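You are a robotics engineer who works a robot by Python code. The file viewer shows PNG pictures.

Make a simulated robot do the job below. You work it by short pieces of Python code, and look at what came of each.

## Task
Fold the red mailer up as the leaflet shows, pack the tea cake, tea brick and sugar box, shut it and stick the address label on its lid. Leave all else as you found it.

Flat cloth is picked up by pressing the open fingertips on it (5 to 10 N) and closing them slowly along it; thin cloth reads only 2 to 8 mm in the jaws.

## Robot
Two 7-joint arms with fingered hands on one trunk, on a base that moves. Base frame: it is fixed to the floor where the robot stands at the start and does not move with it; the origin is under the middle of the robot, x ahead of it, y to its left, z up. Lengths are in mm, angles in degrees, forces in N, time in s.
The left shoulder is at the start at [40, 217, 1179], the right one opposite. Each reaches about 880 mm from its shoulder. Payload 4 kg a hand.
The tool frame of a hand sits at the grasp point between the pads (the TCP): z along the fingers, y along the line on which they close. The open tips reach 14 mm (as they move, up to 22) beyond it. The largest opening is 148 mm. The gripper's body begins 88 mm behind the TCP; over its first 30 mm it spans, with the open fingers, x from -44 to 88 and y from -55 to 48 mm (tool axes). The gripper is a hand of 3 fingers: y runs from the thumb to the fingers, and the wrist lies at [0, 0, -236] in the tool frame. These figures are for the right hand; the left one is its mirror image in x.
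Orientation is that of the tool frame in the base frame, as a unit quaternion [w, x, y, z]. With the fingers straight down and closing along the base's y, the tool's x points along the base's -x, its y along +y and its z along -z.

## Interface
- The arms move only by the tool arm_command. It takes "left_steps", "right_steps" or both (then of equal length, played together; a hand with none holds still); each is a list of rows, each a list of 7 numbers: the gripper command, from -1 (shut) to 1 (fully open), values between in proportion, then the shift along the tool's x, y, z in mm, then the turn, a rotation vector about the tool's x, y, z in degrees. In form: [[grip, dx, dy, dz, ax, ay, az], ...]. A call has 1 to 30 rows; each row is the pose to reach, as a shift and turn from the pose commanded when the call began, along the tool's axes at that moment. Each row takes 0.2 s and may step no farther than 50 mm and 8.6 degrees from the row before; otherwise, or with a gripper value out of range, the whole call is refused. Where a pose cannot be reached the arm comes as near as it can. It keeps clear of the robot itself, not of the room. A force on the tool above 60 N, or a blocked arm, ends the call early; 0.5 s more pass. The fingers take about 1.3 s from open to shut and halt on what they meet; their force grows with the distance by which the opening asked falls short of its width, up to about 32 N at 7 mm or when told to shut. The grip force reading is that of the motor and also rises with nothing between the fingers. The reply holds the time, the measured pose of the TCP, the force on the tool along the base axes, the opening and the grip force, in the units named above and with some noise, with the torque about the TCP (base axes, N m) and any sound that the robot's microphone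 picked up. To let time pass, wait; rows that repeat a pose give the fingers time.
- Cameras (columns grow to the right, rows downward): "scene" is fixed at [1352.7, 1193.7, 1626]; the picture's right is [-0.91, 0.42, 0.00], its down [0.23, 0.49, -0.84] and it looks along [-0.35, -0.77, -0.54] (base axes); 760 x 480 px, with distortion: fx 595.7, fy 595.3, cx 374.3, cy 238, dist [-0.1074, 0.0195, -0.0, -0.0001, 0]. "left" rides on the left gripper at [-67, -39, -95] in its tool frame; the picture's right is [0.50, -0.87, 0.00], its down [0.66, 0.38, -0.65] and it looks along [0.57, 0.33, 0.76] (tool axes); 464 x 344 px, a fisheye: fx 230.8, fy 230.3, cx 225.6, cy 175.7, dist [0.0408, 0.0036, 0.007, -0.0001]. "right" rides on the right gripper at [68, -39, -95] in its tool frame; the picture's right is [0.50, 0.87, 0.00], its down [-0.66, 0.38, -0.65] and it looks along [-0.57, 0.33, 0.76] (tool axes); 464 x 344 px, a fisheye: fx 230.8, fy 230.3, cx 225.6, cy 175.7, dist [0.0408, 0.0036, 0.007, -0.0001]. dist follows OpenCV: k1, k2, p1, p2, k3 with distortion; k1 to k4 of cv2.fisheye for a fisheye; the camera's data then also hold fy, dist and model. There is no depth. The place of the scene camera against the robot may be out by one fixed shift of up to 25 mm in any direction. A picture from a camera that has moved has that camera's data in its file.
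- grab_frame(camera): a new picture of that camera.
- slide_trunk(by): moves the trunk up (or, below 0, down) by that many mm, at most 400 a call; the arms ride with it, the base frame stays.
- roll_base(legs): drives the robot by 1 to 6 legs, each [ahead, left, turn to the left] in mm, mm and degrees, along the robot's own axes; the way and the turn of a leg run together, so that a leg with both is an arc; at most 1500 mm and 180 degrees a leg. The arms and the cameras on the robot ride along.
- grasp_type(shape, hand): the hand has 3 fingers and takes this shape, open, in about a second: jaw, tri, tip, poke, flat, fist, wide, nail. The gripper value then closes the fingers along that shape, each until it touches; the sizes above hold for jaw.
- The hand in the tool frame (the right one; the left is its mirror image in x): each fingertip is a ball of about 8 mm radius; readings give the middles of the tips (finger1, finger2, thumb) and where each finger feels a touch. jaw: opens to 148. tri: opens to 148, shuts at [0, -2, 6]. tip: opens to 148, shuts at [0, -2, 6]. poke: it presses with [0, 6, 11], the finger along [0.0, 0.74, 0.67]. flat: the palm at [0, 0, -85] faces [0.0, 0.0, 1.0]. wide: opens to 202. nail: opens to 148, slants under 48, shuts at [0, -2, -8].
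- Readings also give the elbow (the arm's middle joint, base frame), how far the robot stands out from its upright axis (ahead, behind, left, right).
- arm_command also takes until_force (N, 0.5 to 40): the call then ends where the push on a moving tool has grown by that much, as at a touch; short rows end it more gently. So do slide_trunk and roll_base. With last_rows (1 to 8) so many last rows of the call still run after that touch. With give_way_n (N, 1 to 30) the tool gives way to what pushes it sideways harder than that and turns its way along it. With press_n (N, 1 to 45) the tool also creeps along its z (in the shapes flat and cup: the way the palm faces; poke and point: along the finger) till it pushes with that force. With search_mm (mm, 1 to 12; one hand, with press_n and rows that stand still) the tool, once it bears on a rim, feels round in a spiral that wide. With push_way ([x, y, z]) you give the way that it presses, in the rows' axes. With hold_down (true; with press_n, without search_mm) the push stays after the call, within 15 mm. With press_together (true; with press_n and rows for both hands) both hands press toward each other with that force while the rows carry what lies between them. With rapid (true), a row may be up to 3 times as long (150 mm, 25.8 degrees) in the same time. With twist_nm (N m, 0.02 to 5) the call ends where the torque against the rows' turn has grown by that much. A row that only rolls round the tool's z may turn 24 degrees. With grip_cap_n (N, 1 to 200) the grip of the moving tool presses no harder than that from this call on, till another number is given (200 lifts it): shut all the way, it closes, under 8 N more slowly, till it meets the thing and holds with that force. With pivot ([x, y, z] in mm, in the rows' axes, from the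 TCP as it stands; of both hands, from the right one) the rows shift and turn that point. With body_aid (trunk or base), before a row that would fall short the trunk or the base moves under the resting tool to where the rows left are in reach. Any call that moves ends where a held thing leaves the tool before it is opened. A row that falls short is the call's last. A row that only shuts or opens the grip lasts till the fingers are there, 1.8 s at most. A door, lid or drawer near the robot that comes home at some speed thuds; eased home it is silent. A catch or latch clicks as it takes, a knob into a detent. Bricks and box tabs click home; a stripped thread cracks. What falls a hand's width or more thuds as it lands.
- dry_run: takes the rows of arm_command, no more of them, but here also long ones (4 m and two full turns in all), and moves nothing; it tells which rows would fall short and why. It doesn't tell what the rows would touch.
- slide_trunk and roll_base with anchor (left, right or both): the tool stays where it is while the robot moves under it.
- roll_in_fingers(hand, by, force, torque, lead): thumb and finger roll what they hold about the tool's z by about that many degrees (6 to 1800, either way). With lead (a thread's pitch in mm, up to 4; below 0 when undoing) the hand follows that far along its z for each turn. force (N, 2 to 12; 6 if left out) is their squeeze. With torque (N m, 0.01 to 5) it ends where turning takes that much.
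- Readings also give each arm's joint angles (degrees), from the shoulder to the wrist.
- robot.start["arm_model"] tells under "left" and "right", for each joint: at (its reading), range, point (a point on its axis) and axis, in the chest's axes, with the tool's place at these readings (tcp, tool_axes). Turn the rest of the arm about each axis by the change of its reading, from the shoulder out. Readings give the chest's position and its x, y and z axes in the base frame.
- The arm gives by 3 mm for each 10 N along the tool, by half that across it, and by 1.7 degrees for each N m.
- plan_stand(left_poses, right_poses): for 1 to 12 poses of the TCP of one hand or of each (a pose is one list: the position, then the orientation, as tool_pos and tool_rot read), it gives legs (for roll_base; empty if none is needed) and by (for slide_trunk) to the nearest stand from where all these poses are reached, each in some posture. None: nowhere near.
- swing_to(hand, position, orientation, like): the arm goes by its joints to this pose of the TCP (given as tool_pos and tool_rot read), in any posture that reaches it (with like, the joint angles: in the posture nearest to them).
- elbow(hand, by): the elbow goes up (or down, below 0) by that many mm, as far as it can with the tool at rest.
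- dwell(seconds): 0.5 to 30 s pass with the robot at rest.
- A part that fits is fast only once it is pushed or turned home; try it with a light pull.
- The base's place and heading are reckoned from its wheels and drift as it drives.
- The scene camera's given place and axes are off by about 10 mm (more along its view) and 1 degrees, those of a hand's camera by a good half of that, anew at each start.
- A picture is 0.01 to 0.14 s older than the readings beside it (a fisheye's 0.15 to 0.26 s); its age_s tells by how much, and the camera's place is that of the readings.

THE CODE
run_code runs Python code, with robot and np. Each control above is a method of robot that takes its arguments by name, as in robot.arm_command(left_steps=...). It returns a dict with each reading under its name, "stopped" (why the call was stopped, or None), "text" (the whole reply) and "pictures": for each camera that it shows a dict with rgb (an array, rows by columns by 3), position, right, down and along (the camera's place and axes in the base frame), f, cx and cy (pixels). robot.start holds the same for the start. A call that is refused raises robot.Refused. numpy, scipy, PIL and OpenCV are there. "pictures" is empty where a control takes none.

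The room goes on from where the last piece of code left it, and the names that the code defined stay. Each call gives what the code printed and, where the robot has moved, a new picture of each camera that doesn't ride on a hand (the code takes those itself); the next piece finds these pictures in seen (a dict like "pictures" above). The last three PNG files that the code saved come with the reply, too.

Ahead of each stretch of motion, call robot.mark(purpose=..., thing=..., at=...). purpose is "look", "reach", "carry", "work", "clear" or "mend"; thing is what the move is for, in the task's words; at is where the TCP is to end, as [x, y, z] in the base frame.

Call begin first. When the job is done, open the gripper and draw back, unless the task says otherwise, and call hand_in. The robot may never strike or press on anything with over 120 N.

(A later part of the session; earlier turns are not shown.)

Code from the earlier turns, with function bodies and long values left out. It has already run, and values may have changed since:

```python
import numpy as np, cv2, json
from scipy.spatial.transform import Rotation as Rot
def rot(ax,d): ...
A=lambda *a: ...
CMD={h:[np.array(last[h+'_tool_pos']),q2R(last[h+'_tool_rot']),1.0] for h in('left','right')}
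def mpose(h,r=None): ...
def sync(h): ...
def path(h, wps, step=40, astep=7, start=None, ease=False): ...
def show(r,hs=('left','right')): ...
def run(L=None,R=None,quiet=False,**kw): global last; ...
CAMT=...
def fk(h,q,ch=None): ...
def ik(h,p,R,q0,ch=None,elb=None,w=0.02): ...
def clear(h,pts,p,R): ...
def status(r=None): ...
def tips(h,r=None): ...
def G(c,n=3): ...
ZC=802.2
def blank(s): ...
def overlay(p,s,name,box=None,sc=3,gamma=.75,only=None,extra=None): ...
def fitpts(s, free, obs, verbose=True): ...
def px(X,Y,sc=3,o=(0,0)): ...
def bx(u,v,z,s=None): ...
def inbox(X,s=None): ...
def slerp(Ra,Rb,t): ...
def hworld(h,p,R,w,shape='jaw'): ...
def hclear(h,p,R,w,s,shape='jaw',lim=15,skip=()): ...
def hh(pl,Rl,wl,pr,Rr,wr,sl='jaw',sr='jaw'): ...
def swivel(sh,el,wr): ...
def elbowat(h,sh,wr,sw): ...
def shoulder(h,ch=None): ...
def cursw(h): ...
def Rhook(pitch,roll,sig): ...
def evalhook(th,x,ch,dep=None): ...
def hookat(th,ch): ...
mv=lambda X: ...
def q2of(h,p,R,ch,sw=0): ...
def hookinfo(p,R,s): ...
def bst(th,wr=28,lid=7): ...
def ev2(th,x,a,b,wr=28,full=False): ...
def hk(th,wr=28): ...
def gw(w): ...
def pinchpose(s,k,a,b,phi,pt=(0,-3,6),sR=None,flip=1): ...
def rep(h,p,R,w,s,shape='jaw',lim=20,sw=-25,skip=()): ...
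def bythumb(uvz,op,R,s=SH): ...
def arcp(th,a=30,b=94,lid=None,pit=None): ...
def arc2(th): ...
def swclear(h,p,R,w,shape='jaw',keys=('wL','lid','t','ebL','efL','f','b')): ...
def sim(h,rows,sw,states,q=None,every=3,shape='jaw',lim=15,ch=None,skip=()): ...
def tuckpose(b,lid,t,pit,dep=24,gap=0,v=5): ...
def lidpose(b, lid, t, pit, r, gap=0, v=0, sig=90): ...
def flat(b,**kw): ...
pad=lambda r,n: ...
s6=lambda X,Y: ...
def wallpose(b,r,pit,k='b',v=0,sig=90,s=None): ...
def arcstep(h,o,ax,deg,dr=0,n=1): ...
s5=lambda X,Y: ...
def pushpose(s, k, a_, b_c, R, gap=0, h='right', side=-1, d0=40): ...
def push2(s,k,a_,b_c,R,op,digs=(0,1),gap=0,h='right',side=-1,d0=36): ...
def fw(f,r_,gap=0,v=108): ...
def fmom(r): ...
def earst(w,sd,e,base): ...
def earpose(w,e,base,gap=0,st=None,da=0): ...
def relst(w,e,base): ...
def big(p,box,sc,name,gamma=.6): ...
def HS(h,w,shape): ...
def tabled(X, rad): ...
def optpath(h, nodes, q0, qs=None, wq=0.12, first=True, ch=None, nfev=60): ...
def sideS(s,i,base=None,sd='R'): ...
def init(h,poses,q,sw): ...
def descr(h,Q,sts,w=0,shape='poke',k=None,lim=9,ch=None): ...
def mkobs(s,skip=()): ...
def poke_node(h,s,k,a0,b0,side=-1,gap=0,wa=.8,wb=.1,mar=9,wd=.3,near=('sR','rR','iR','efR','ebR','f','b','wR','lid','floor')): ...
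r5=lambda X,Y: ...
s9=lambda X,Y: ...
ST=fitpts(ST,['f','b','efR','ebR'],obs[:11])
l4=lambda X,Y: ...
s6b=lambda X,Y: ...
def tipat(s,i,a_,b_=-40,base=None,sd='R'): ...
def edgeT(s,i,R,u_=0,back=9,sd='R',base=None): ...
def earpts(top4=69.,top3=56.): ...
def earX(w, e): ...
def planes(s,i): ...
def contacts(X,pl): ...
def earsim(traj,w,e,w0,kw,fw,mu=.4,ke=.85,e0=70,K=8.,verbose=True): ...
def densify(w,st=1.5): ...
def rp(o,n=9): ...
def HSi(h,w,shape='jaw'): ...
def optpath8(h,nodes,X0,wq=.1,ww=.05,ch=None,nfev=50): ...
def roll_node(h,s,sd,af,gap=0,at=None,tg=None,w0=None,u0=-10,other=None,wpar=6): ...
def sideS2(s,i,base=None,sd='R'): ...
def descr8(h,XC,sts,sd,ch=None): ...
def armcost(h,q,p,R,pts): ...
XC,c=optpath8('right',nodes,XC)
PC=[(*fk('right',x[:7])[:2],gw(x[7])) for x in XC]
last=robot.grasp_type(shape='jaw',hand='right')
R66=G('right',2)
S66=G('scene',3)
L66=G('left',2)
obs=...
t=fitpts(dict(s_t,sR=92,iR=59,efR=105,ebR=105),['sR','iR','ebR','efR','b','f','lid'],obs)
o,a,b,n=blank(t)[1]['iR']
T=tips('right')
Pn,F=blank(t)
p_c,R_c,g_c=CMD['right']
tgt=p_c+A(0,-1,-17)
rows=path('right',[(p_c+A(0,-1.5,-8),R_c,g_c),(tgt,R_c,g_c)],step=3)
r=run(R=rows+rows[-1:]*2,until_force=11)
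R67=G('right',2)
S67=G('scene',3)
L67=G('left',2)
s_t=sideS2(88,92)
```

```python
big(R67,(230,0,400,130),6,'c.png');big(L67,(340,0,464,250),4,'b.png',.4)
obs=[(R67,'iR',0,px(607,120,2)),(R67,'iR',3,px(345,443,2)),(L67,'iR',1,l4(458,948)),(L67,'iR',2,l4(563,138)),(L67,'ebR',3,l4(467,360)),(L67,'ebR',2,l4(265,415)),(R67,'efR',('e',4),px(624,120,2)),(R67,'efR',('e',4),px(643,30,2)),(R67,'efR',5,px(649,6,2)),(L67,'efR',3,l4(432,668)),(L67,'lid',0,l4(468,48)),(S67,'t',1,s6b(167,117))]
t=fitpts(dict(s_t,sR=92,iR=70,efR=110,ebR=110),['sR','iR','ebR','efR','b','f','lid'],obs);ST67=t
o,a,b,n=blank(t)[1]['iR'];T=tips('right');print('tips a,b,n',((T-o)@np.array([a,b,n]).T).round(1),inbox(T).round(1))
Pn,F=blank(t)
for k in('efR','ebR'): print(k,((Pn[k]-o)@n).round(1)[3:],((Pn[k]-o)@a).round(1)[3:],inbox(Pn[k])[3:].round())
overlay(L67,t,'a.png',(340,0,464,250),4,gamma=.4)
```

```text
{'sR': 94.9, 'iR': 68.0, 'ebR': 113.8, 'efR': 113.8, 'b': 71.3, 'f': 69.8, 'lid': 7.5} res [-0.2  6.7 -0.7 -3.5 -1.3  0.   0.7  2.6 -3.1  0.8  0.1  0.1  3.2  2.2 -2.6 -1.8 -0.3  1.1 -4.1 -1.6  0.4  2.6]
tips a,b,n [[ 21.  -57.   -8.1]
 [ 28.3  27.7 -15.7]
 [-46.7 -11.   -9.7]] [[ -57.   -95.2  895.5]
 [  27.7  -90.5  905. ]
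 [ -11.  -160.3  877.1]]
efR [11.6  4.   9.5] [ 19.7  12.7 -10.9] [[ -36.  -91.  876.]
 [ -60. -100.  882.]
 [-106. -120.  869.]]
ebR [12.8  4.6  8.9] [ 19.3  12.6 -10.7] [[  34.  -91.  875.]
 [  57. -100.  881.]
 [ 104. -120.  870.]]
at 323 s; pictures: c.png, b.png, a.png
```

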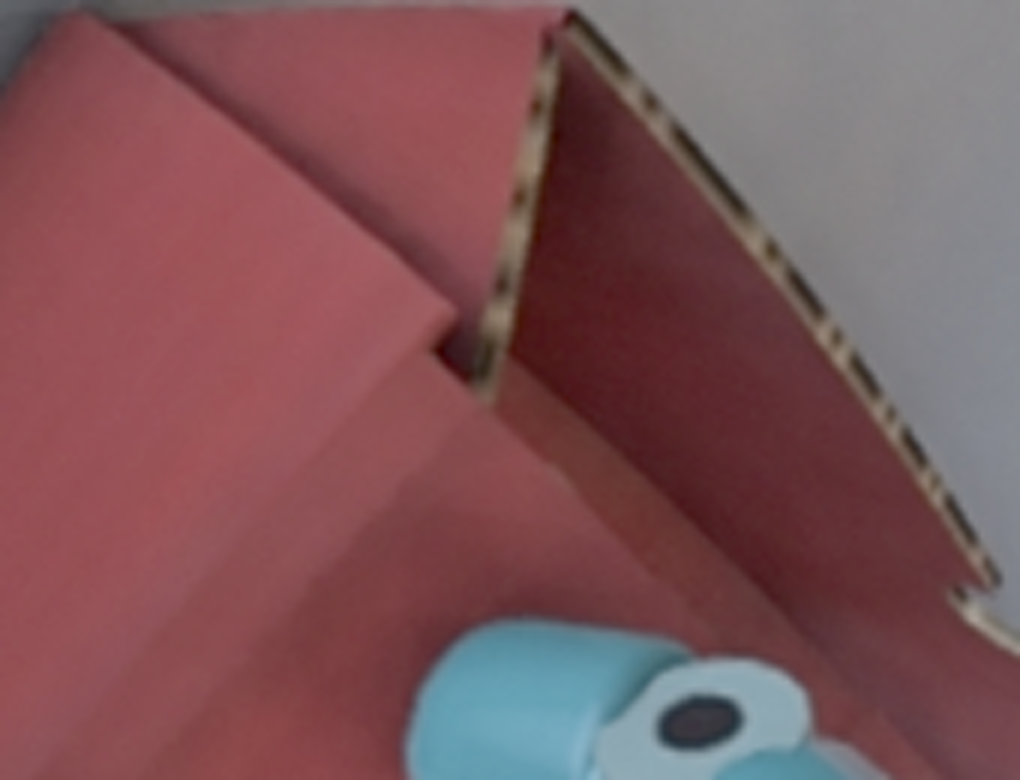

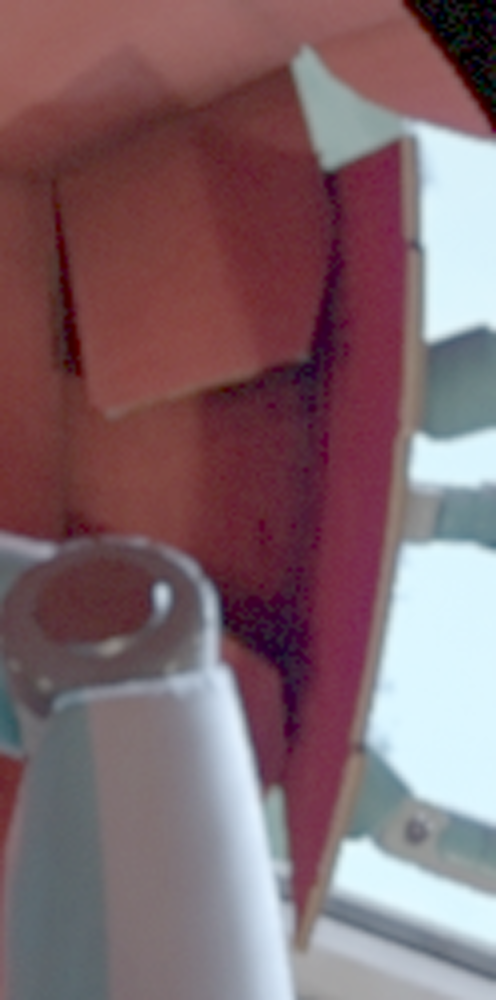

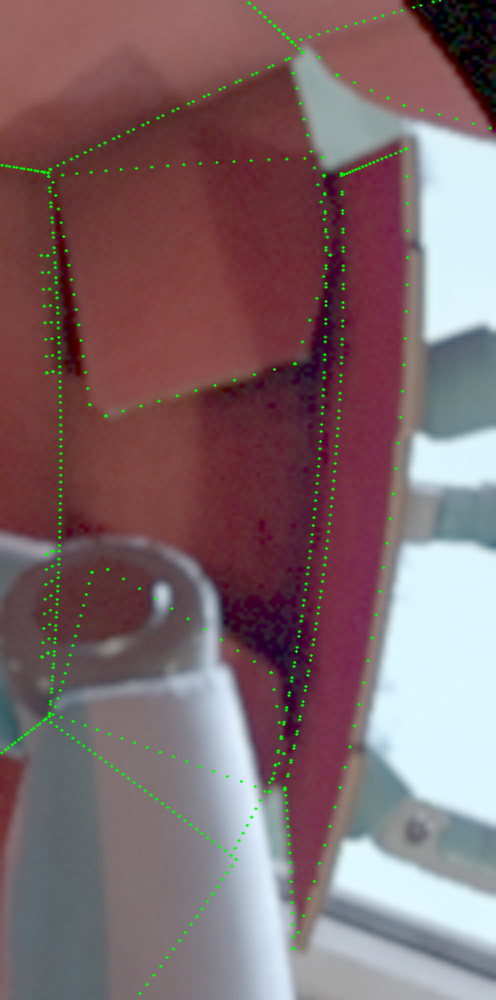

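```python
ST.update(f=69.8,b=71.3,lid=7.5,efR=72,ebR=74);S0=sideS2(54,29)
def wallpinch(s,k,a_,b_,lean,roll,w):
    # tool z in the wall's plane, pointing to its hinge and leaning to -v; roll 0: thumb inside
    o,a,b,n=blank(s)[1][k];z=-a*np.cos(np.radians(lean))-b*np.sin(np.radians(lean));y=-n;R=np.array([np.cross(y,z),y,z]).T@rot('z',roll)
    sg=1 if round(roll/60)%2==0 else -1;r_=8+w/2
    return o+a*a_+b*b_-n*1.1-z*6-n*sg*r_/4,R
pl,Rl=mpose('left');ql=np.array(last['left_joint angles'],float);print(cursw('left'),ql.round())
for roll in(-120,-60,0,60,120,180):
    for lean in(30,40):
        p,R=wallpinch(dict(S0,f=90),'f',46,55,lean,roll,8)
        ang=np.degrees(np.linalg.norm(Rot.from_matrix(Rl.T@R).as_rotvec()))
        if ang>80: continue
        for sw in(0,15):
            q,err,pts=ik('left',p,R,ql,elb=elbowat('left',shoulder('left'),p-236*R[:,2],sw))
            print(roll,lean,sw,int(ang),p.round(),q.round().astype(int).tolist(),round(err,1),'el',pts[3].round(),clear('left',pts,p,R),'cam',inbox(p+R@CAMT['left'][0]).round(),hclear('left',p,R,8,dict(S0,f=90),lim=12),[hh(p,R,8,*PC[j][:2],(PC[j][2]+1)*74)[0] for j in(4,6,8,10)])
```

```text
-2.3265366825190283 [  72.   -4.  -96.   53. -113.   41.  -11.]
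0 30 0 70 [ 751. -157.  853.] [77, -6, -97, 59, -102, 60, 49] 0.0 el [ 612.  200. 1116.] {'sd': 50, 'T': 102, 'leaf': 62, 'disp': 54, 'ymin': -159} cam [-46. 164. 902.] {'f': (0, 'tip1')} [136, 100, 98, 117]
0 30 15 70 [ 751. -157.  853.] [82, -7, -108, 59, -88, 51, 50] 0.0 el [ 616.  193. 1144.] {'sd': 76, 'T': 116, 'leaf': 73, 'disp': 54, 'ymin': -159} cam [-46. 164. 902.] {'f': (0, 'tip1')} [136, 100, 98, 117]
0 40 0 71 [ 751. -156.  853.] [74, 0, -97, 64, -95, 47, 48] 0.0 el [ 613.  234. 1099.] {'sd': 48, 'T': 75, 'leaf': 50, 'disp': 37, 'ymin': -144} cam [-46. 171. 883.] {'f': (0, 'tip0'), 'efL': (11, 'f1.0')} [142, 104, 102, 121]
0 40 15 71 [ 751. -156.  853.] [80, -1, -108, 64, -79, 38, 48] 0.0 el [ 620.  226. 1130.] {'sd': 70, 'T': 87, 'leaf': 59, 'disp': 37, 'ymin': -144} cam [-46. 171. 883.] {'f': (0, 'tip0'), 'efL': (11, 'f1.0')} [142, 104, 102, 121]
60 30 0 20 [ 757. -157.  853.] [77, -6, -97, 57, -100, 60, -13] 0.0 el [ 612.  196. 1117.] {'sd': 50, 'T': 103, 'leaf': 63, 'disp': 56, 'ymin': -158} cam [ -2. 105. 936.] {'f': (0, 'tip1')} [128, 95, 93, 110]
60 30 15 20 [ 757. -157.  853.] [82, -7, -107, 57, -87, 52, -12] 0.0 el [ 616.  191. 1142.] {'sd': 74, 'T': 116, 'leaf': 73, 'disp': 56, 'ymin': -158} cam [ -2. 105. 936.] {'f': (0, 'tip1')} [128, 95, 93, 110]
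60 40 0 19 [ 757. -156.  853.] [74, -1, -97, 62, -93, 48, -14] 0.0 el [ 613.  230. 1100.] {'sd': 48, 'T': 75, 'leaf': 50, 'disp': 40, 'ymin': -143} cam [ -2. 120. 926.] {'f': (0, 'tip1'), 'efL': (11, 'f1.0')} [137, 99, 97, 116]
60 40 15 19 [ 757. -156.  853.] [80, -2, -107, 62, -79, 40, -15] 0.0 el [ 619.  224. 1127.] {'sd': 68, 'T': 86, 'leaf': 58, 'disp': 40, 'ymin': -143} cam [ -2. 120. 926.] {'f': (0, 'tip1'), 'efL': (11, 'f1.0')} [137, 99, 97, 116]
120 30 0 54 [ 751. -157.  853.] [77, -6, -98, 59, -101, 59, -71] 0.0 el [ 613.  199. 1118.] {'sd': 52, 'T': 104, 'leaf': 62, 'disp': 54, 'ymin': -190} cam [-47.  47. 969.] {'f': (0, 'tip1')} [130, 100, 95, 102]
120 30 15 54 [ 751. -157.  853.] [82, -7, -107, 59, -88, 51, -70] 0.0 el [ 616.  194. 1143.] {'sd': 76, 'T': 116, 'leaf': 72, 'disp': 54, 'ymin': -190} cam [-47.  47. 969.] {'f': (0, 'tip1')} [130, 100, 95, 102]
120 40 0 53 [ 751. -156.  853.] [75, 0, -97, 64, -94, 47, -71] 0.0 el [ 613.  233. 1101.] {'sd': 49, 'T': 75, 'leaf': 50, 'disp': 37, 'ymin': -169} cam [-47.  68. 969.] {'f': (0, 'tip1'), 'efL': (11, 'f0.0')} [142, 104, 102, 121]
120 40 15 53 [ 751. -156.  853.] [80, -1, -107, 64, -81, 39, -72] 0.0 el [ 619.  227. 1127.] {'sd': 68, 'T': 85, 'leaf': 58, 'disp': 37, 'ymin': -169} cam [-47.  68. 969.] {'f': (0, 'tip1'), 'efL': (11, 'f0.0')} [142, 104, 102, 121]
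at 323 s; pictures: none, as the robot has not moved
```

```python
robot.mark(purpose='mend',thing='right inner panel of the red mailer',at=PC[0][0].round().tolist())
rows=path('right',[(PC[4][0]+A(0,0,-4),PC[4][1],PC[4][2]),PC[3],PC[2],PC[1],(PC[0][0]+A(0,2,0),PC[0][1],PC[0][2])],step=11)
r=run(R=rows);print(r.get('right_touch'))
robot.mark(purpose='reach',thing='front wall of the red mailer',at=[742,-165,850])
sync('left');p_c,R_c,g_c=CMD['left']
r=run(L=path('left',[(p_c+A(0,0,22),R_c,g_c),(p_c+A(-8,0,65),R_c,g_c)],step=22));sync('left')
last=robot.elbow(hand='left',by=45);show(last,('left',));status();print(cursw('left'))
R68=G('right',2);S68=G('scene',3);L68=G('left',2);overlay(R68,S0,'c.png',None,2);overlay(S68,S0,'a.png',(240,80,440,240),6,gamma=.6);overlay(L68,S0,'b.png',None,2,gamma=.6)
```

```text
t 326.1 stopped: None
  right [ 829.3 -432.2  909.5] err [ 1.  -0.9 -2.6] aerr 0.6 F [-0.4, 0.0, 0.1] w 52.7 gf 0.1 elb [494.2, -446.2, 1181.9] q [87, 54, -101, 52, -87, 76, 54]
  extra {'left_still pressing with': 32, 'left_touch': [[-19.4, 15.9, 14.6], [19.2, 16.2, 15.3], None], "right joints allow a turn about the tool's z of": [120.0, -220.0], 'stops so far': 2}
None
t 327.4 stopped: None
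  left [ 836.1 -130.9  870.3] err [ -1.2   5.3 -20.1] aerr 1.4 F [0.5, 0.4, 0.3] w 35.0 gf 0.0 elb [621.7, 234.6, 1116.8] q [78, 0, -97, 64, -117, 46, -2]
  extra {"left joints allow a turn about the tool's z of": [170.0, -210.0], 'stops so far': 2}
t 328.7 stopped: None
  left [ 835.9 -131.4  870.4] err [-0.2 -0.5  0.1] aerr 0.0 F [0.4, 0.1, 0.3] w 35.5 gf 0.1 elb [627.6, 221.5, 1166.1] q [86, -2, -115, 64, -100, 32, 5]
  extra {'stops so far': 2}
left {'sd': 101, 'T': 114, 'leaf': 68, 'disp': 77, 'ymin': -129}
right {'sd': 440, 'T': 504, 'leaf': 557, 'disp': 395, 'ymin': -545}
21.373281525064634
at 329 s; pictures: scene, c.png, a.png, b.png
```

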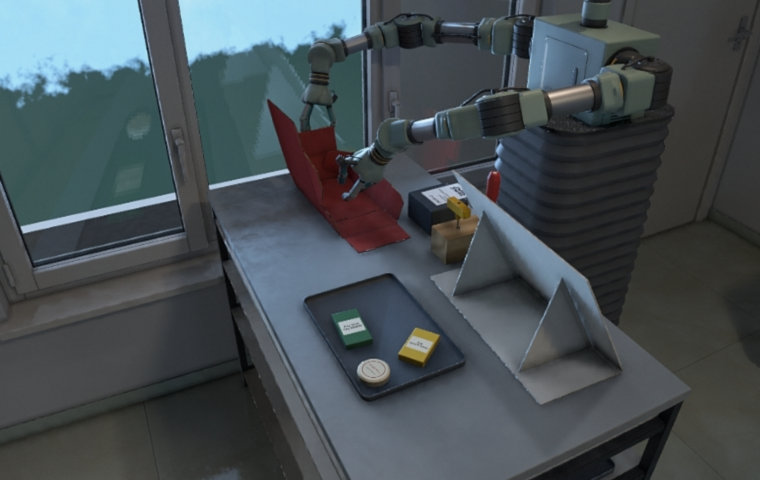

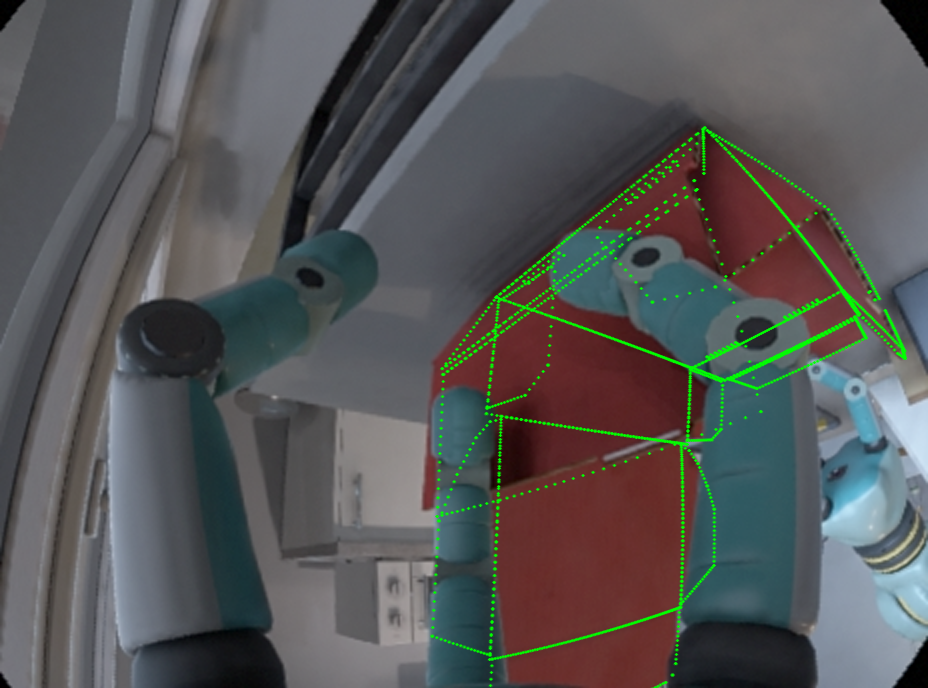

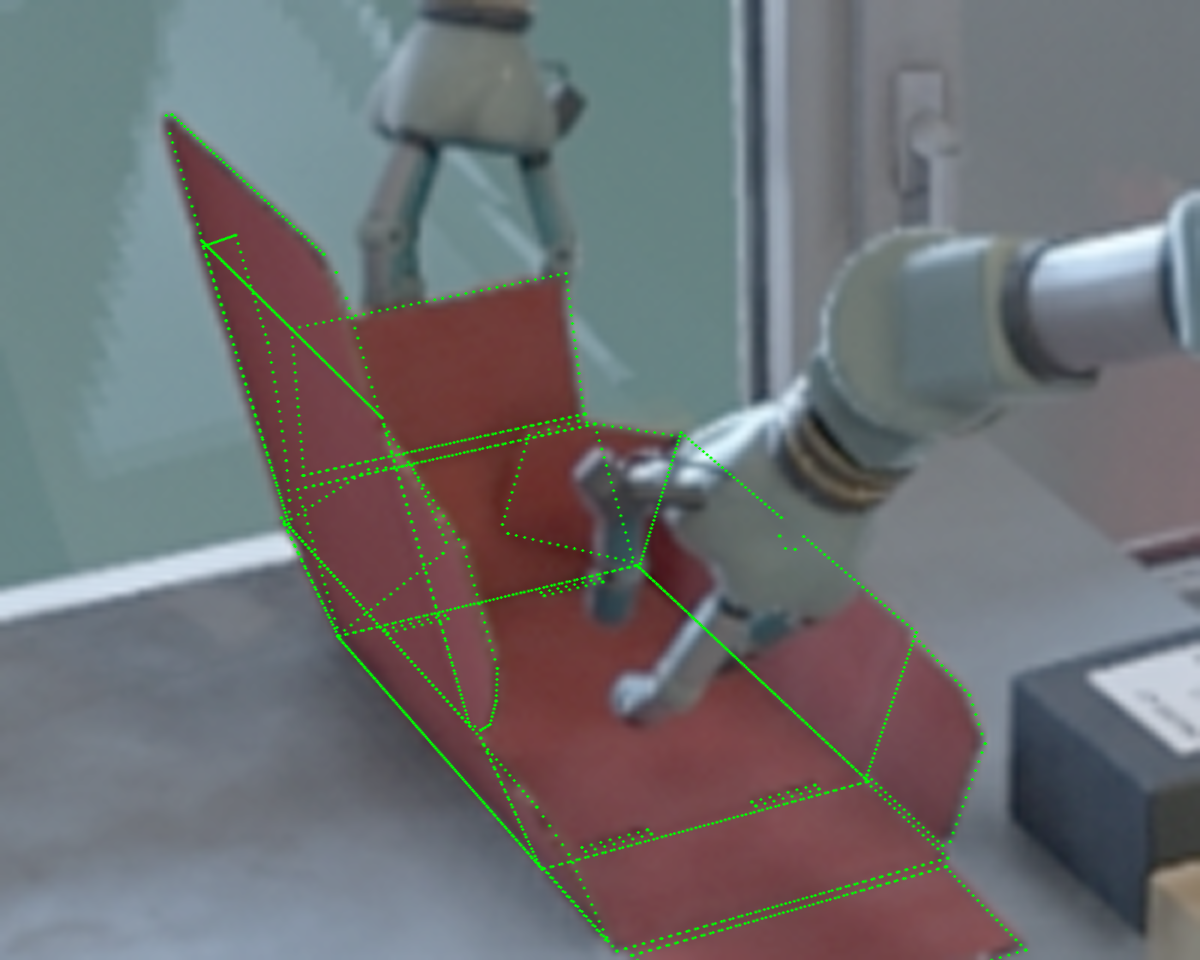

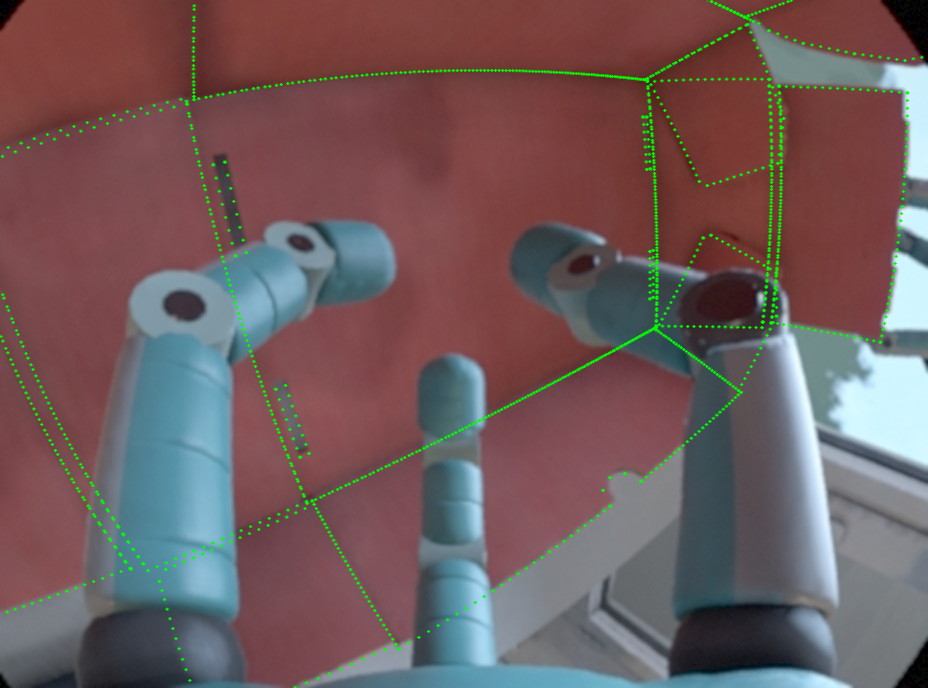

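```python
_,Rp=wallpinch(dict(S0,f=82),'f',46,45,32,60,8)
def pinchpos(s,k,a_,b_,R,w,sg):
    o,a,b,n=blank(s)[1][k];return o+a*a_+b*b_-n*1.1-R[:,2]*6-n*sg*(8+w/2)/4
p1=pinchpos(S0,'f',46,45,Rp,46,-1);p2=pinchpos(S0,'f',46,45,Rp,8,-1);af=blank(S0)[1]['f'][1]
p_c,R_c,g_c=CMD['left']
wp=[(A(805,-135,910),slerp(R_c,Rp,.3),gw(42)),(A(765,-142,922),slerp(R_c,Rp,.7),gw(46)),(p1+af*52+A(4,16,0),Rp,gw(46)),(p1+af*25+A(0,6,0),Rp,gw(46)),(p1,Rp,gw(46))]
rows=path('left',wp,step=24);sim('left',rows,cursw('left'),S0,every=1,lim=14);print(p1,p2)
```

```text
0 [ 826. -132.  884.] 574 [88, -2, -115, 66, -98, 34, 5] 0.0 el [ 630.  221. 1175.] {'sd': 111, 'T': 125, 'leaf': 73, 'disp': 80} {}
1 [ 815. -134.  897.] 566 [90, -2, -114, 69, -99, 35, 7] 0.0 el [ 631.  225. 1186.] {'sd': 121, 'T': 137, 'leaf': 81, 'disp': 85} {}
2 [ 805. -135.  910.] 558 [92, -1, -113, 72, -99, 37, 8] 0.0 el [ 632.  228. 1198.] {'sd': 131, 'T': 150, 'leaf': 88, 'disp': 92} {}
3 [ 785. -138.  916.] 549 [93, -1, -113, 75, -99, 39, 11] 0.0 el [ 632.  229. 1205.] {'sd': 136, 'T': 157, 'leaf': 96, 'disp': 92} {}
4 [ 765. -142.  922.] 539 [94, -1, -113, 78, -99, 40, 13] 0.0 el [ 632.  230. 1213.] {'sd': 141, 'T': 162, 'leaf': 103, 'disp': 93} {}
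5 [ 748. -147.  912.] 535 [93, -1, -113, 79, -100, 40, 15] 0.0 el [ 631.  226. 1209.] {'sd': 135, 'T': 159, 'leaf': 100, 'disp': 84} {}
6 [ 732. -152.  902.] 531 [93, -2, -113, 81, -101, 40, 17] 0.0 el [ 631.  221. 1204.] {'sd': 129, 'T': 155, 'leaf': 97, 'disp': 76} {}
7 [ 734. -157.  889.] 538 [91, -3, -114, 78, -100, 39, 16] 0.0 el [ 630.  214. 1195.] {'sd': 122, 'T': 147, 'leaf': 91, 'disp': 68} {'f': (13, 'tip1')}
8 [ 737. -162.  876.] 546 [90, -4, -115, 76, -99, 38, 15] 0.0 el [ 628.  207. 1185.] {'sd': 114, 'T': 138, 'leaf': 86, 'disp': 62} {'f': (11, 'tip1')}
9 [ 741. -164.  864.] 554 [88, -5, -115, 73, -98, 38, 13] 0.0 el [ 627.  201. 1176.] {'sd': 106, 'T': 130, 'leaf': 82, 'disp': 56} {'f': (11, 'tip1')}
10 [ 746. -167.  853.] 562 [87, -6, -116, 70, -96, 37, 11] 0.0 el [ 625.  195. 1167.] {'sd': 99, 'T': 122, 'leaf': 78, 'disp': 52} {'f': (11, 'tip1')}
[ 745.6 -167.2  852.7] [ 741.1 -167.5  851.1]
at 329 s; pictures: none, as the robot has not moved
```

```python
robot.mark(purpose='reach',thing='front wall of the red mailer',at=p2.round().tolist())
r=run(L=rows);print(r.get('left_touch'))
L69=G('left',2);overlay(L69,S0,'b.png',None,2,gamma=.6)
r=run(L=path('left',[(p2,Rp,gw(4),5),(p2,Rp,-1,2)]),grip_cap_n=25);print(r.get('left_touch'),inbox(tips('left')).round(1))
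S69=G('scene',3);L70=G('left',2);overlay(S69,S0,'a.png',(240,80,440,240),6,gamma=.6);overlay(L70,S0,'c.png',None,2,gamma=.6)
```

```text
t 331.6 stopped: None
  left [ 744.8 -169.2  853.5] err [-0.8 -2.   0.8] aerr 0.3 F [-0.5, -0.1, 0.0] w 44.9 gf 0.1 elb [622.4, 198.1, 1168.8] q [88, -6, -116, 72, -99, 37, 14]
  extra {"left joints allow a turn about the tool's z of": [180.0, -200.0], 'stops so far': 2}
None
t 334.5 stopped: None
  left [ 742.4 -170.   850.3] err [ 1.3 -2.5 -0.8] aerr 0.3 F [0.2, -0.1, 0.6] w 12.5 gf 25.1 elb [622.4, 198.1, 1168.8] q [88, -6, -116, 73, -100, 36, 15]
  extra {'left_mean force': [0.15, 0.39, 0.07], 'left_touch': [None, [4.1, 2.3, 2.5], [0.6, -2.5, 3.4]], 'right_mean force': [-0.15, -0.25, -0.5], "left joints allow a turn about the tool's z of": [180.0, -200.0], 'stops so far': 2}
[None, [4.1, 2.3, 2.5], [0.6, -2.5, 3.4]] [[ -88.2   48.8  848.4]
 [-103.2   44.4  846.1]
 [ -91.3   39.1  851.9]]
at 335 s; pictures: scene, b.png, a.png, c.png
```

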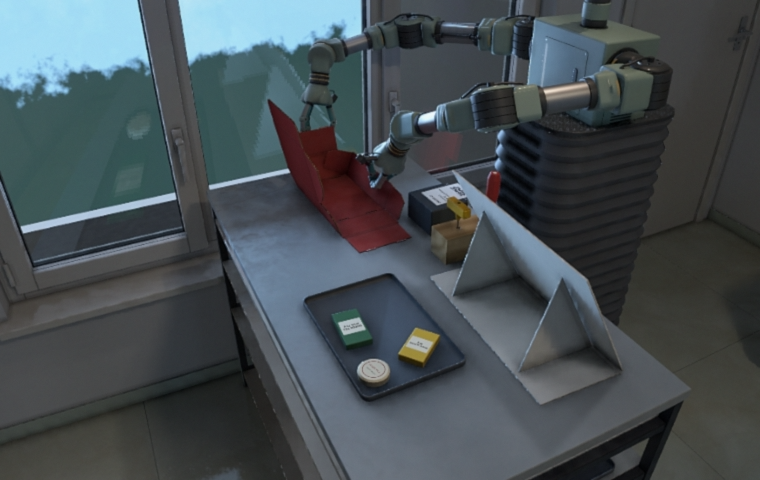

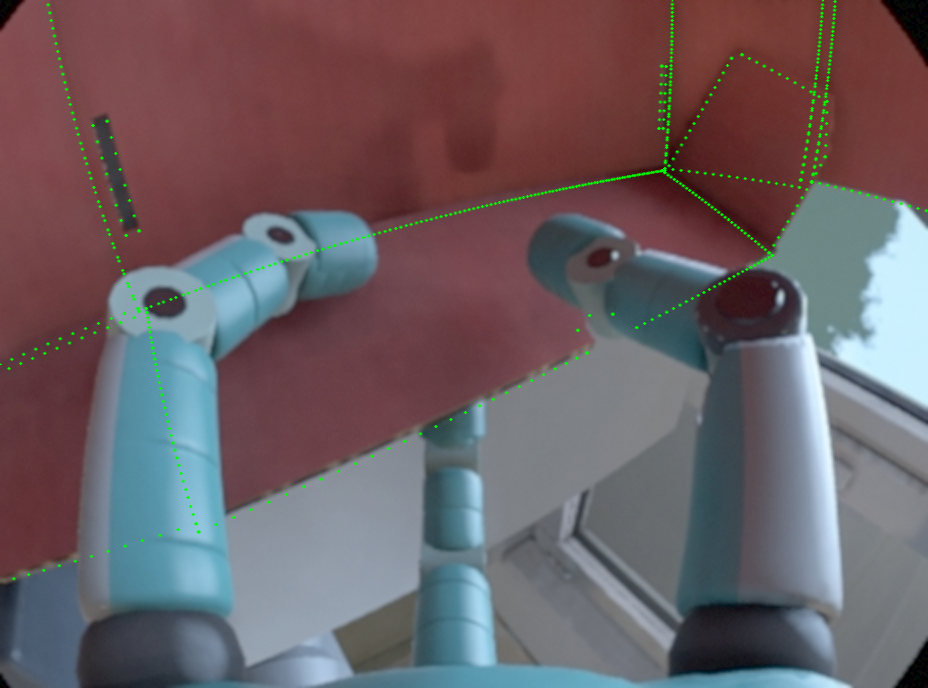

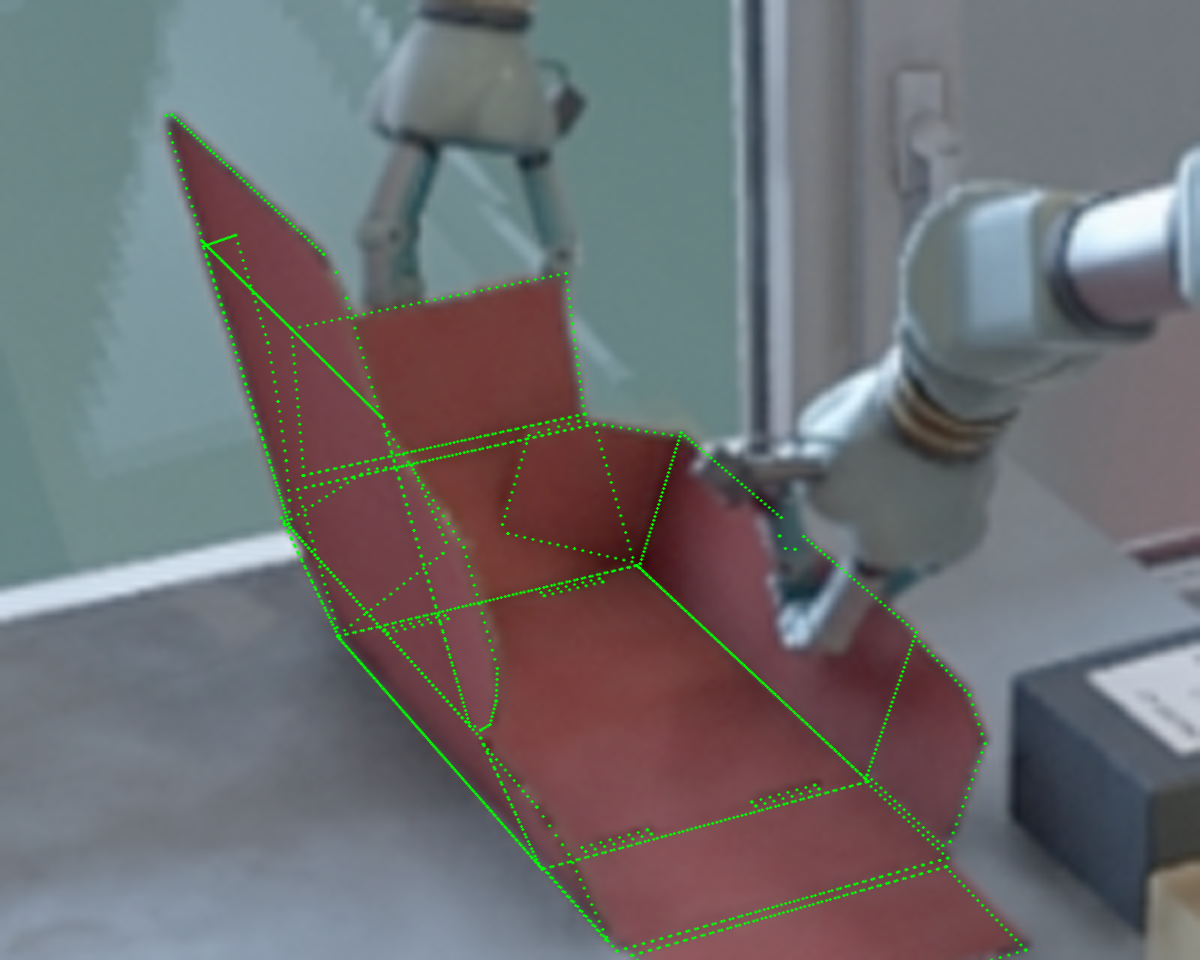

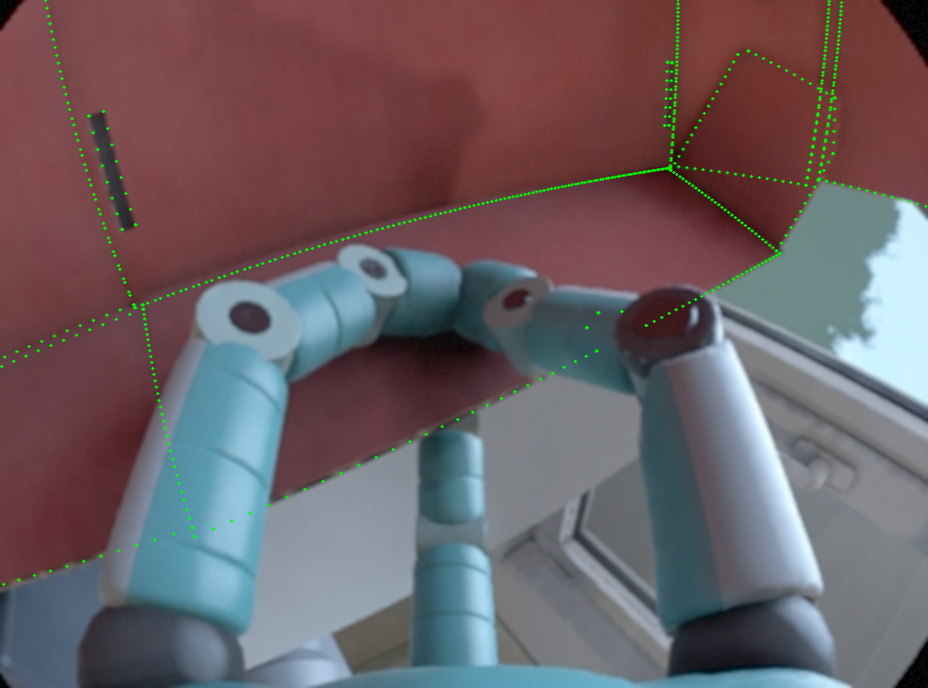

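```python
sync('left');p_c,R_c,g_c=CMD['left'];Cp=p_c+R_c@A(2,0,4);uu=rot('z',ST['yaw'])[:,0];vv=rot('z',ST['yaw'])[:,1];hg=bx(-81,44,ZC-1)
def warc(d,k=.45):
    C=hg+rot(vv,d)@(Cp-hg);R=rot(vv,d*k)@R_c;return (C-R@A(2,0,4),R,-1)
rows=[warc(d) for d in(0,0,2,5,8,11,14,17,19,20,20)]
robot.mark(purpose='work',thing='front wall of the red mailer',at=rows[-1][0].round().tolist())
r=run(L=rows,press_n=5,push_way=(R_c.T@A(0,0,-1)).tolist());print(r.get('left_touch'),inbox(tips('left')).round(1))
S1=dict(S0,f=90)
S70=G('scene',3);L71=G('left',2);R71=G('right',2);overlay(S70,S1,'a.png',(240,80,440,240),6,gamma=.6);overlay(L71,S1,'b.png',None,2,gamma=.6);overlay(R71,S1,'c.png',None,2,gamma=.6)
```

```text
t 337.1 stopped: None
  left [ 756.5 -169.5  852.9] err [-3.  -0.5  0.5] aerr 0.5 F [-2.9, 1.1, 5.9] w 12.4 gf 25.1 elb [617.8, 188.6, 1140.0] q [83, -7, -108, 58, -84, 48, -11]
  extra {'left_touch': [None, [4.0, 1.7, 3.0], None], "left joints allow a turn about the tool's z of": [160.0, -190.0], 'stops so far': 2}
[None, [4.0, 1.7, 3.0], None] [[-76.3  48.5 849. ]
 [-89.9  44.  849.9]
 [-76.9  38.8 854. ]]
at 337 s; pictures: scene, a.png, b.png, c.png
```

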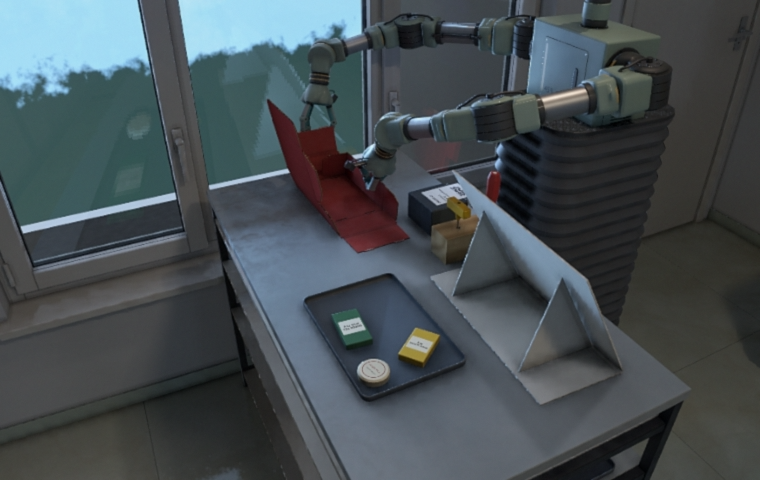

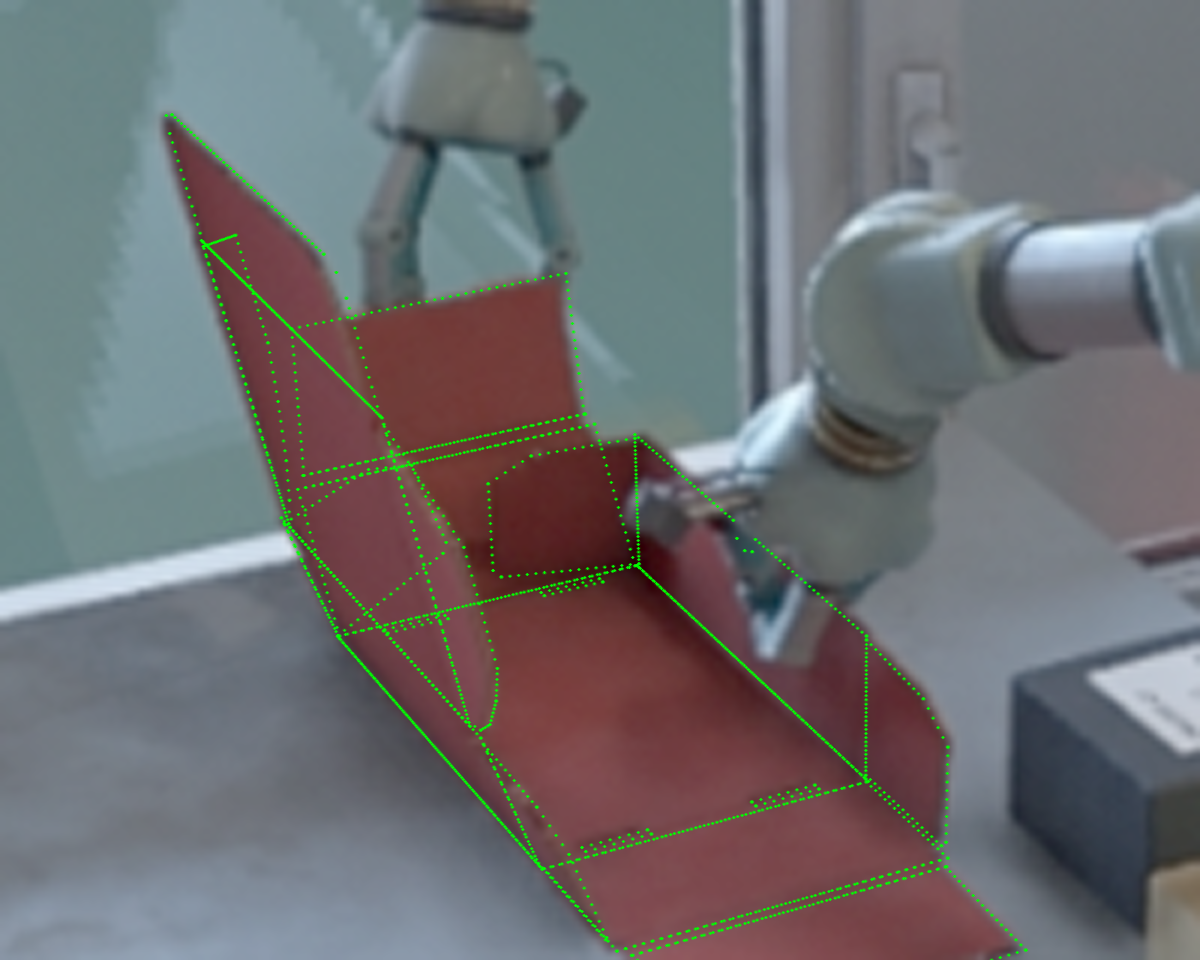

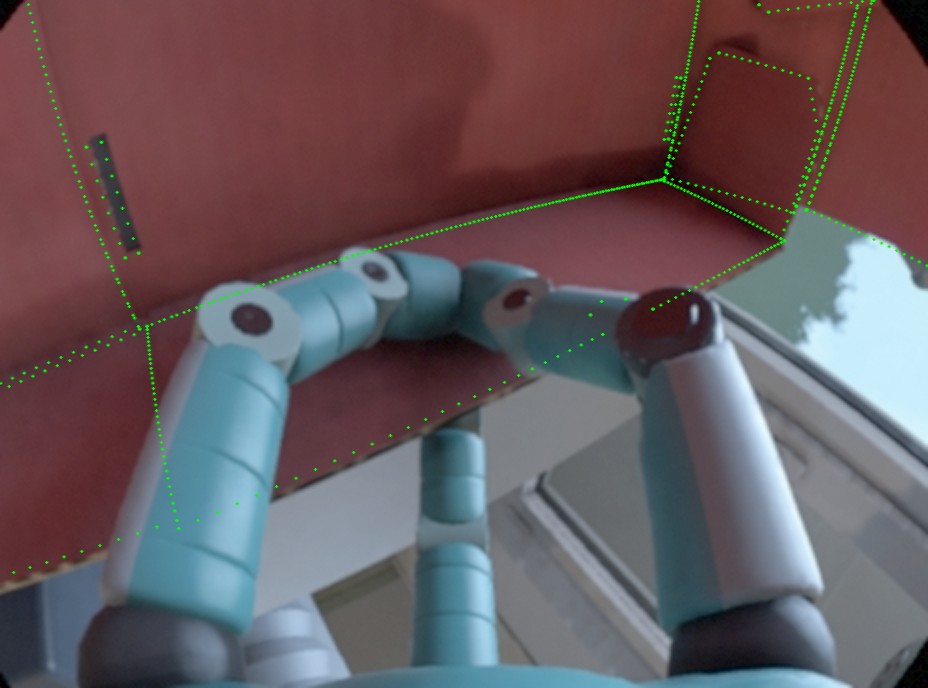

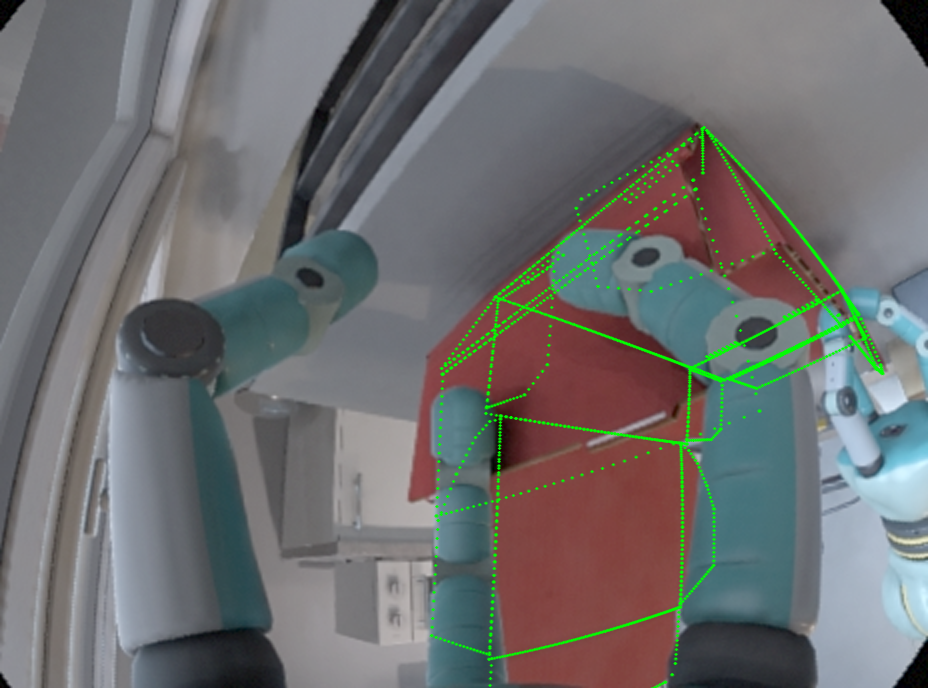

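```python
sync('left');p_c,R_c,g_c=CMD['left']
r=run(L=[(p_c+uu*1.5,R_c,-1)]*4,press_n=14,push_way=(R_c.T@A(0,0,-1)).tolist(),hold_down=True);print(r.get('left_touch'),inbox(tips('left')).round(1))
L72=G('left',2)
ST.update(f=89,efR=84);ST['x']+=1
SC=[(50,29,58,5,None,None,52),(56,30,59,0,None,None,55),(68,33,61,0,None,None,62),(80,37,62,0,None,None,70),(88,46,62,0,None,None,78),(89,60,61,0,None,None,84),(89,75,60,0,None,None,86),(89,91,59,0,62,3,None),(89,108,57,0,53,0,None),(90,128,55,0,43,0,None),(90,152,53,0,33,0,None),(90,178,51,0,26,0,None)]
stsC=[sideS2(c[0],c[1]) for c in SC];Lh=hworld('left',*mpose('left'),8)[:2]
nodes=[roll_node('right',s,'R',c[2],c[3],c[4],c[5],c[6],other=Lh,u0=-8) for s,c in zip(stsC,SC)]
XE,c=optpath8('right',nodes,XC[[0,1,2,3,4,4,5,6,7,8,9,10]]);print(c);descr8('right',XE,stsC,'R')
PE=[(*fk('right',x[:7])[:2],gw(x[7])) for x in XE]
overlay(L72,stsC[0],'b.png',None,2,gamma=.6)
```

```text
t 338.2 stopped: None
  left [ 758.3 -169.8  852. ] err [ 0.3 -0.4 -0.9] aerr 0.1 F [-2.8, 2.8, 13.7] w 12.4 gf 25.1 elb [620.5, 189.0, 1142.4] q [82, -8, -108, 58, -83, 48, -12]
  extra {'left_mean force': [-3.41, 1.28, 11.51], 'left_still pressing with': 14, 'left_touch': [None, [3.5, 1.9, 3.6], None], 'right_mean force': [-0.03, -0.23, 0.04], "left joints allow a turn about the tool's z of": [150.0, -190.0], 'stops so far': 2}
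[None, [3.5, 1.9, 3.6], None] [[-74.5  48.1 848.1]
 [-87.5  42.4 849.9]
 [-75.1  38.4 853.1]]
12.42267045806589
0 [ 833. -432.  911.] pit 17 rol 15 y [-0.1  1.   0.2] [87, 53, -102, 49, -84, 75, 52] el [ 496. -441. 1180.] tab 91 ymin -547  {'iR': (4, 'f1.1')}
1 [ 836. -412.  922.] pit 14 rol 14 y [-0.1  1.   0.2] [90, 50, -105, 49, -86, 79, 54] el [ 510. -429. 1190.] tab 101 ymin -524  {'iR': (0, 'f1.2')}
2 [ 841. -382.  934.] pit 11 rol 14 y [-0.1  1.   0.2] [92, 47, -106, 50, -88, 83, 55] el [ 523. -416. 1200.] tab 110 ymin -494  {'iR': (0, 'tip1')}
3 [ 842. -352.  937.] pit 8 rol 14 y [-0.1  1.   0.2] [93, 44, -107, 50, -89, 86, 57] el [ 537. -401. 1205.] tab 113 ymin -463  {'iR': (0, 'tip0')}
4 [ 840. -326.  932.] pit 5 rol 14 y [-0.1  1.   0.2] [93, 41, -108, 50, -89, 88, 59] el [ 546. -389. 1204.] tab 106 ymin -439  {'iR': (0, 'tip0')}
5 [ 837. -313.  922.] pit 3 rol 16 y [-0.   1.   0.3] [92, 40, -107, 50, -88, 88, 62] el [ 550. -384. 1198.] tab 94 ymin -431  {'iR': (0, 'tip0')}
6 [ 833. -305.  908.] pit 3 rol 18 y [0.  0.9 0.3] [89, 40, -106, 49, -86, 88, 66] el [ 551. -383. 1187.] tab 77 ymin -431  {'iR': (0, 'tip0')}
7 [ 829. -302.  889.] pit 2 rol 19 y [0.1 0.9 0.3] [87, 40, -105, 49, -86, 86, 69] el [ 550. -383. 1175.] tab 58 ymin -432  {'efR': (6, 'tip2'), 'sR': (3, 'tip2'), 'iR': (0, 'tip0')}
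8 [ 834. -301.  874.] pit 2 rol 15 y [0.1 1.  0.3] [86, 39, -106, 49, -88, 84, 71] el [ 555. -376. 1171.] tab 47 ymin -416  {'efR': (2, 'tip2'), 'sR': (0, 'tip2'), 'iR': (0, 'tip0')}
9 [ 838. -302.  858.] pit 2 rol 9 y [0.  1.  0.2] [86, 37, -108, 50, -92, 81, 74] el [ 562. -365. 1168.] tab 36 ymin -395  {'efR': (1, 'tip2'), 'sR': (0, 'tip2'), 'iR': (0, 'tip0')}
10 [ 839. -311.  843.] pit 2 rol 4 y [0.  1.  0.1] [86, 35, -111, 50, -96, 80, 76] el [ 567. -357. 1165.] tab 26 ymin -381  {'efR': (1, 'tip2'), 'sR': (0, 'tip2'), 'iR': (0, 'tip1')}
11 [ 839. -324.  833.] pit 2 rol 0 y [ 0.  1. -0.] [86, 34, -113, 50, -99, 79, 79] el [ 569. -353. 1164.] tab 18 ymin -385  {'efR': (1, 'tip2'), 'sR': (0, 'tip2'), 'iR': (0, 'tip1')}
  w 54 [40, -48, -22] [58, 9, -18] thumb [156, -16, -39] reach 610
  w 57 [43, -47, -13] [59, 14, -11] thumb [151, -12, -34] reach 610
  w 63 [46, -43, -10] [61, 23, -10] thumb [140, -5, -36] reach 609
  w 70 [49, -44, -10] [62, 29, -11] thumb [128, -1, -37] reach 609
  w 77 [52, -49, -10] [62, 31, -13] thumb [113, -2, -33] reach 608
  w 83 [57, -53, -10] [61, 32, -15] thumb [101, -8, -24] reach 609
  w 86 [60, -56, -10] [57, 32, -15] thumb [84, -15, -16] reach 610
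  w 86 [59, -58, -10] [49, 30, -11] thumb [65, -22, -13] reach 611
  w 79 [57, -51, -10] [49, 31, -10] thumb [54, -16, -10] reach 610
  w 69 [55, -44, -10] [50, 30, -10] thumb [42, -9, -10] reach 609
  w 50 [53, -35, -10] [50, 22, -10] thumb [32, -8, -10] reach 608
  w 22 [51, -24, -11] [50, 9, -10] thumb [25, -8, -10] reach 608
at 338 s; pictures: scene, b.png
```

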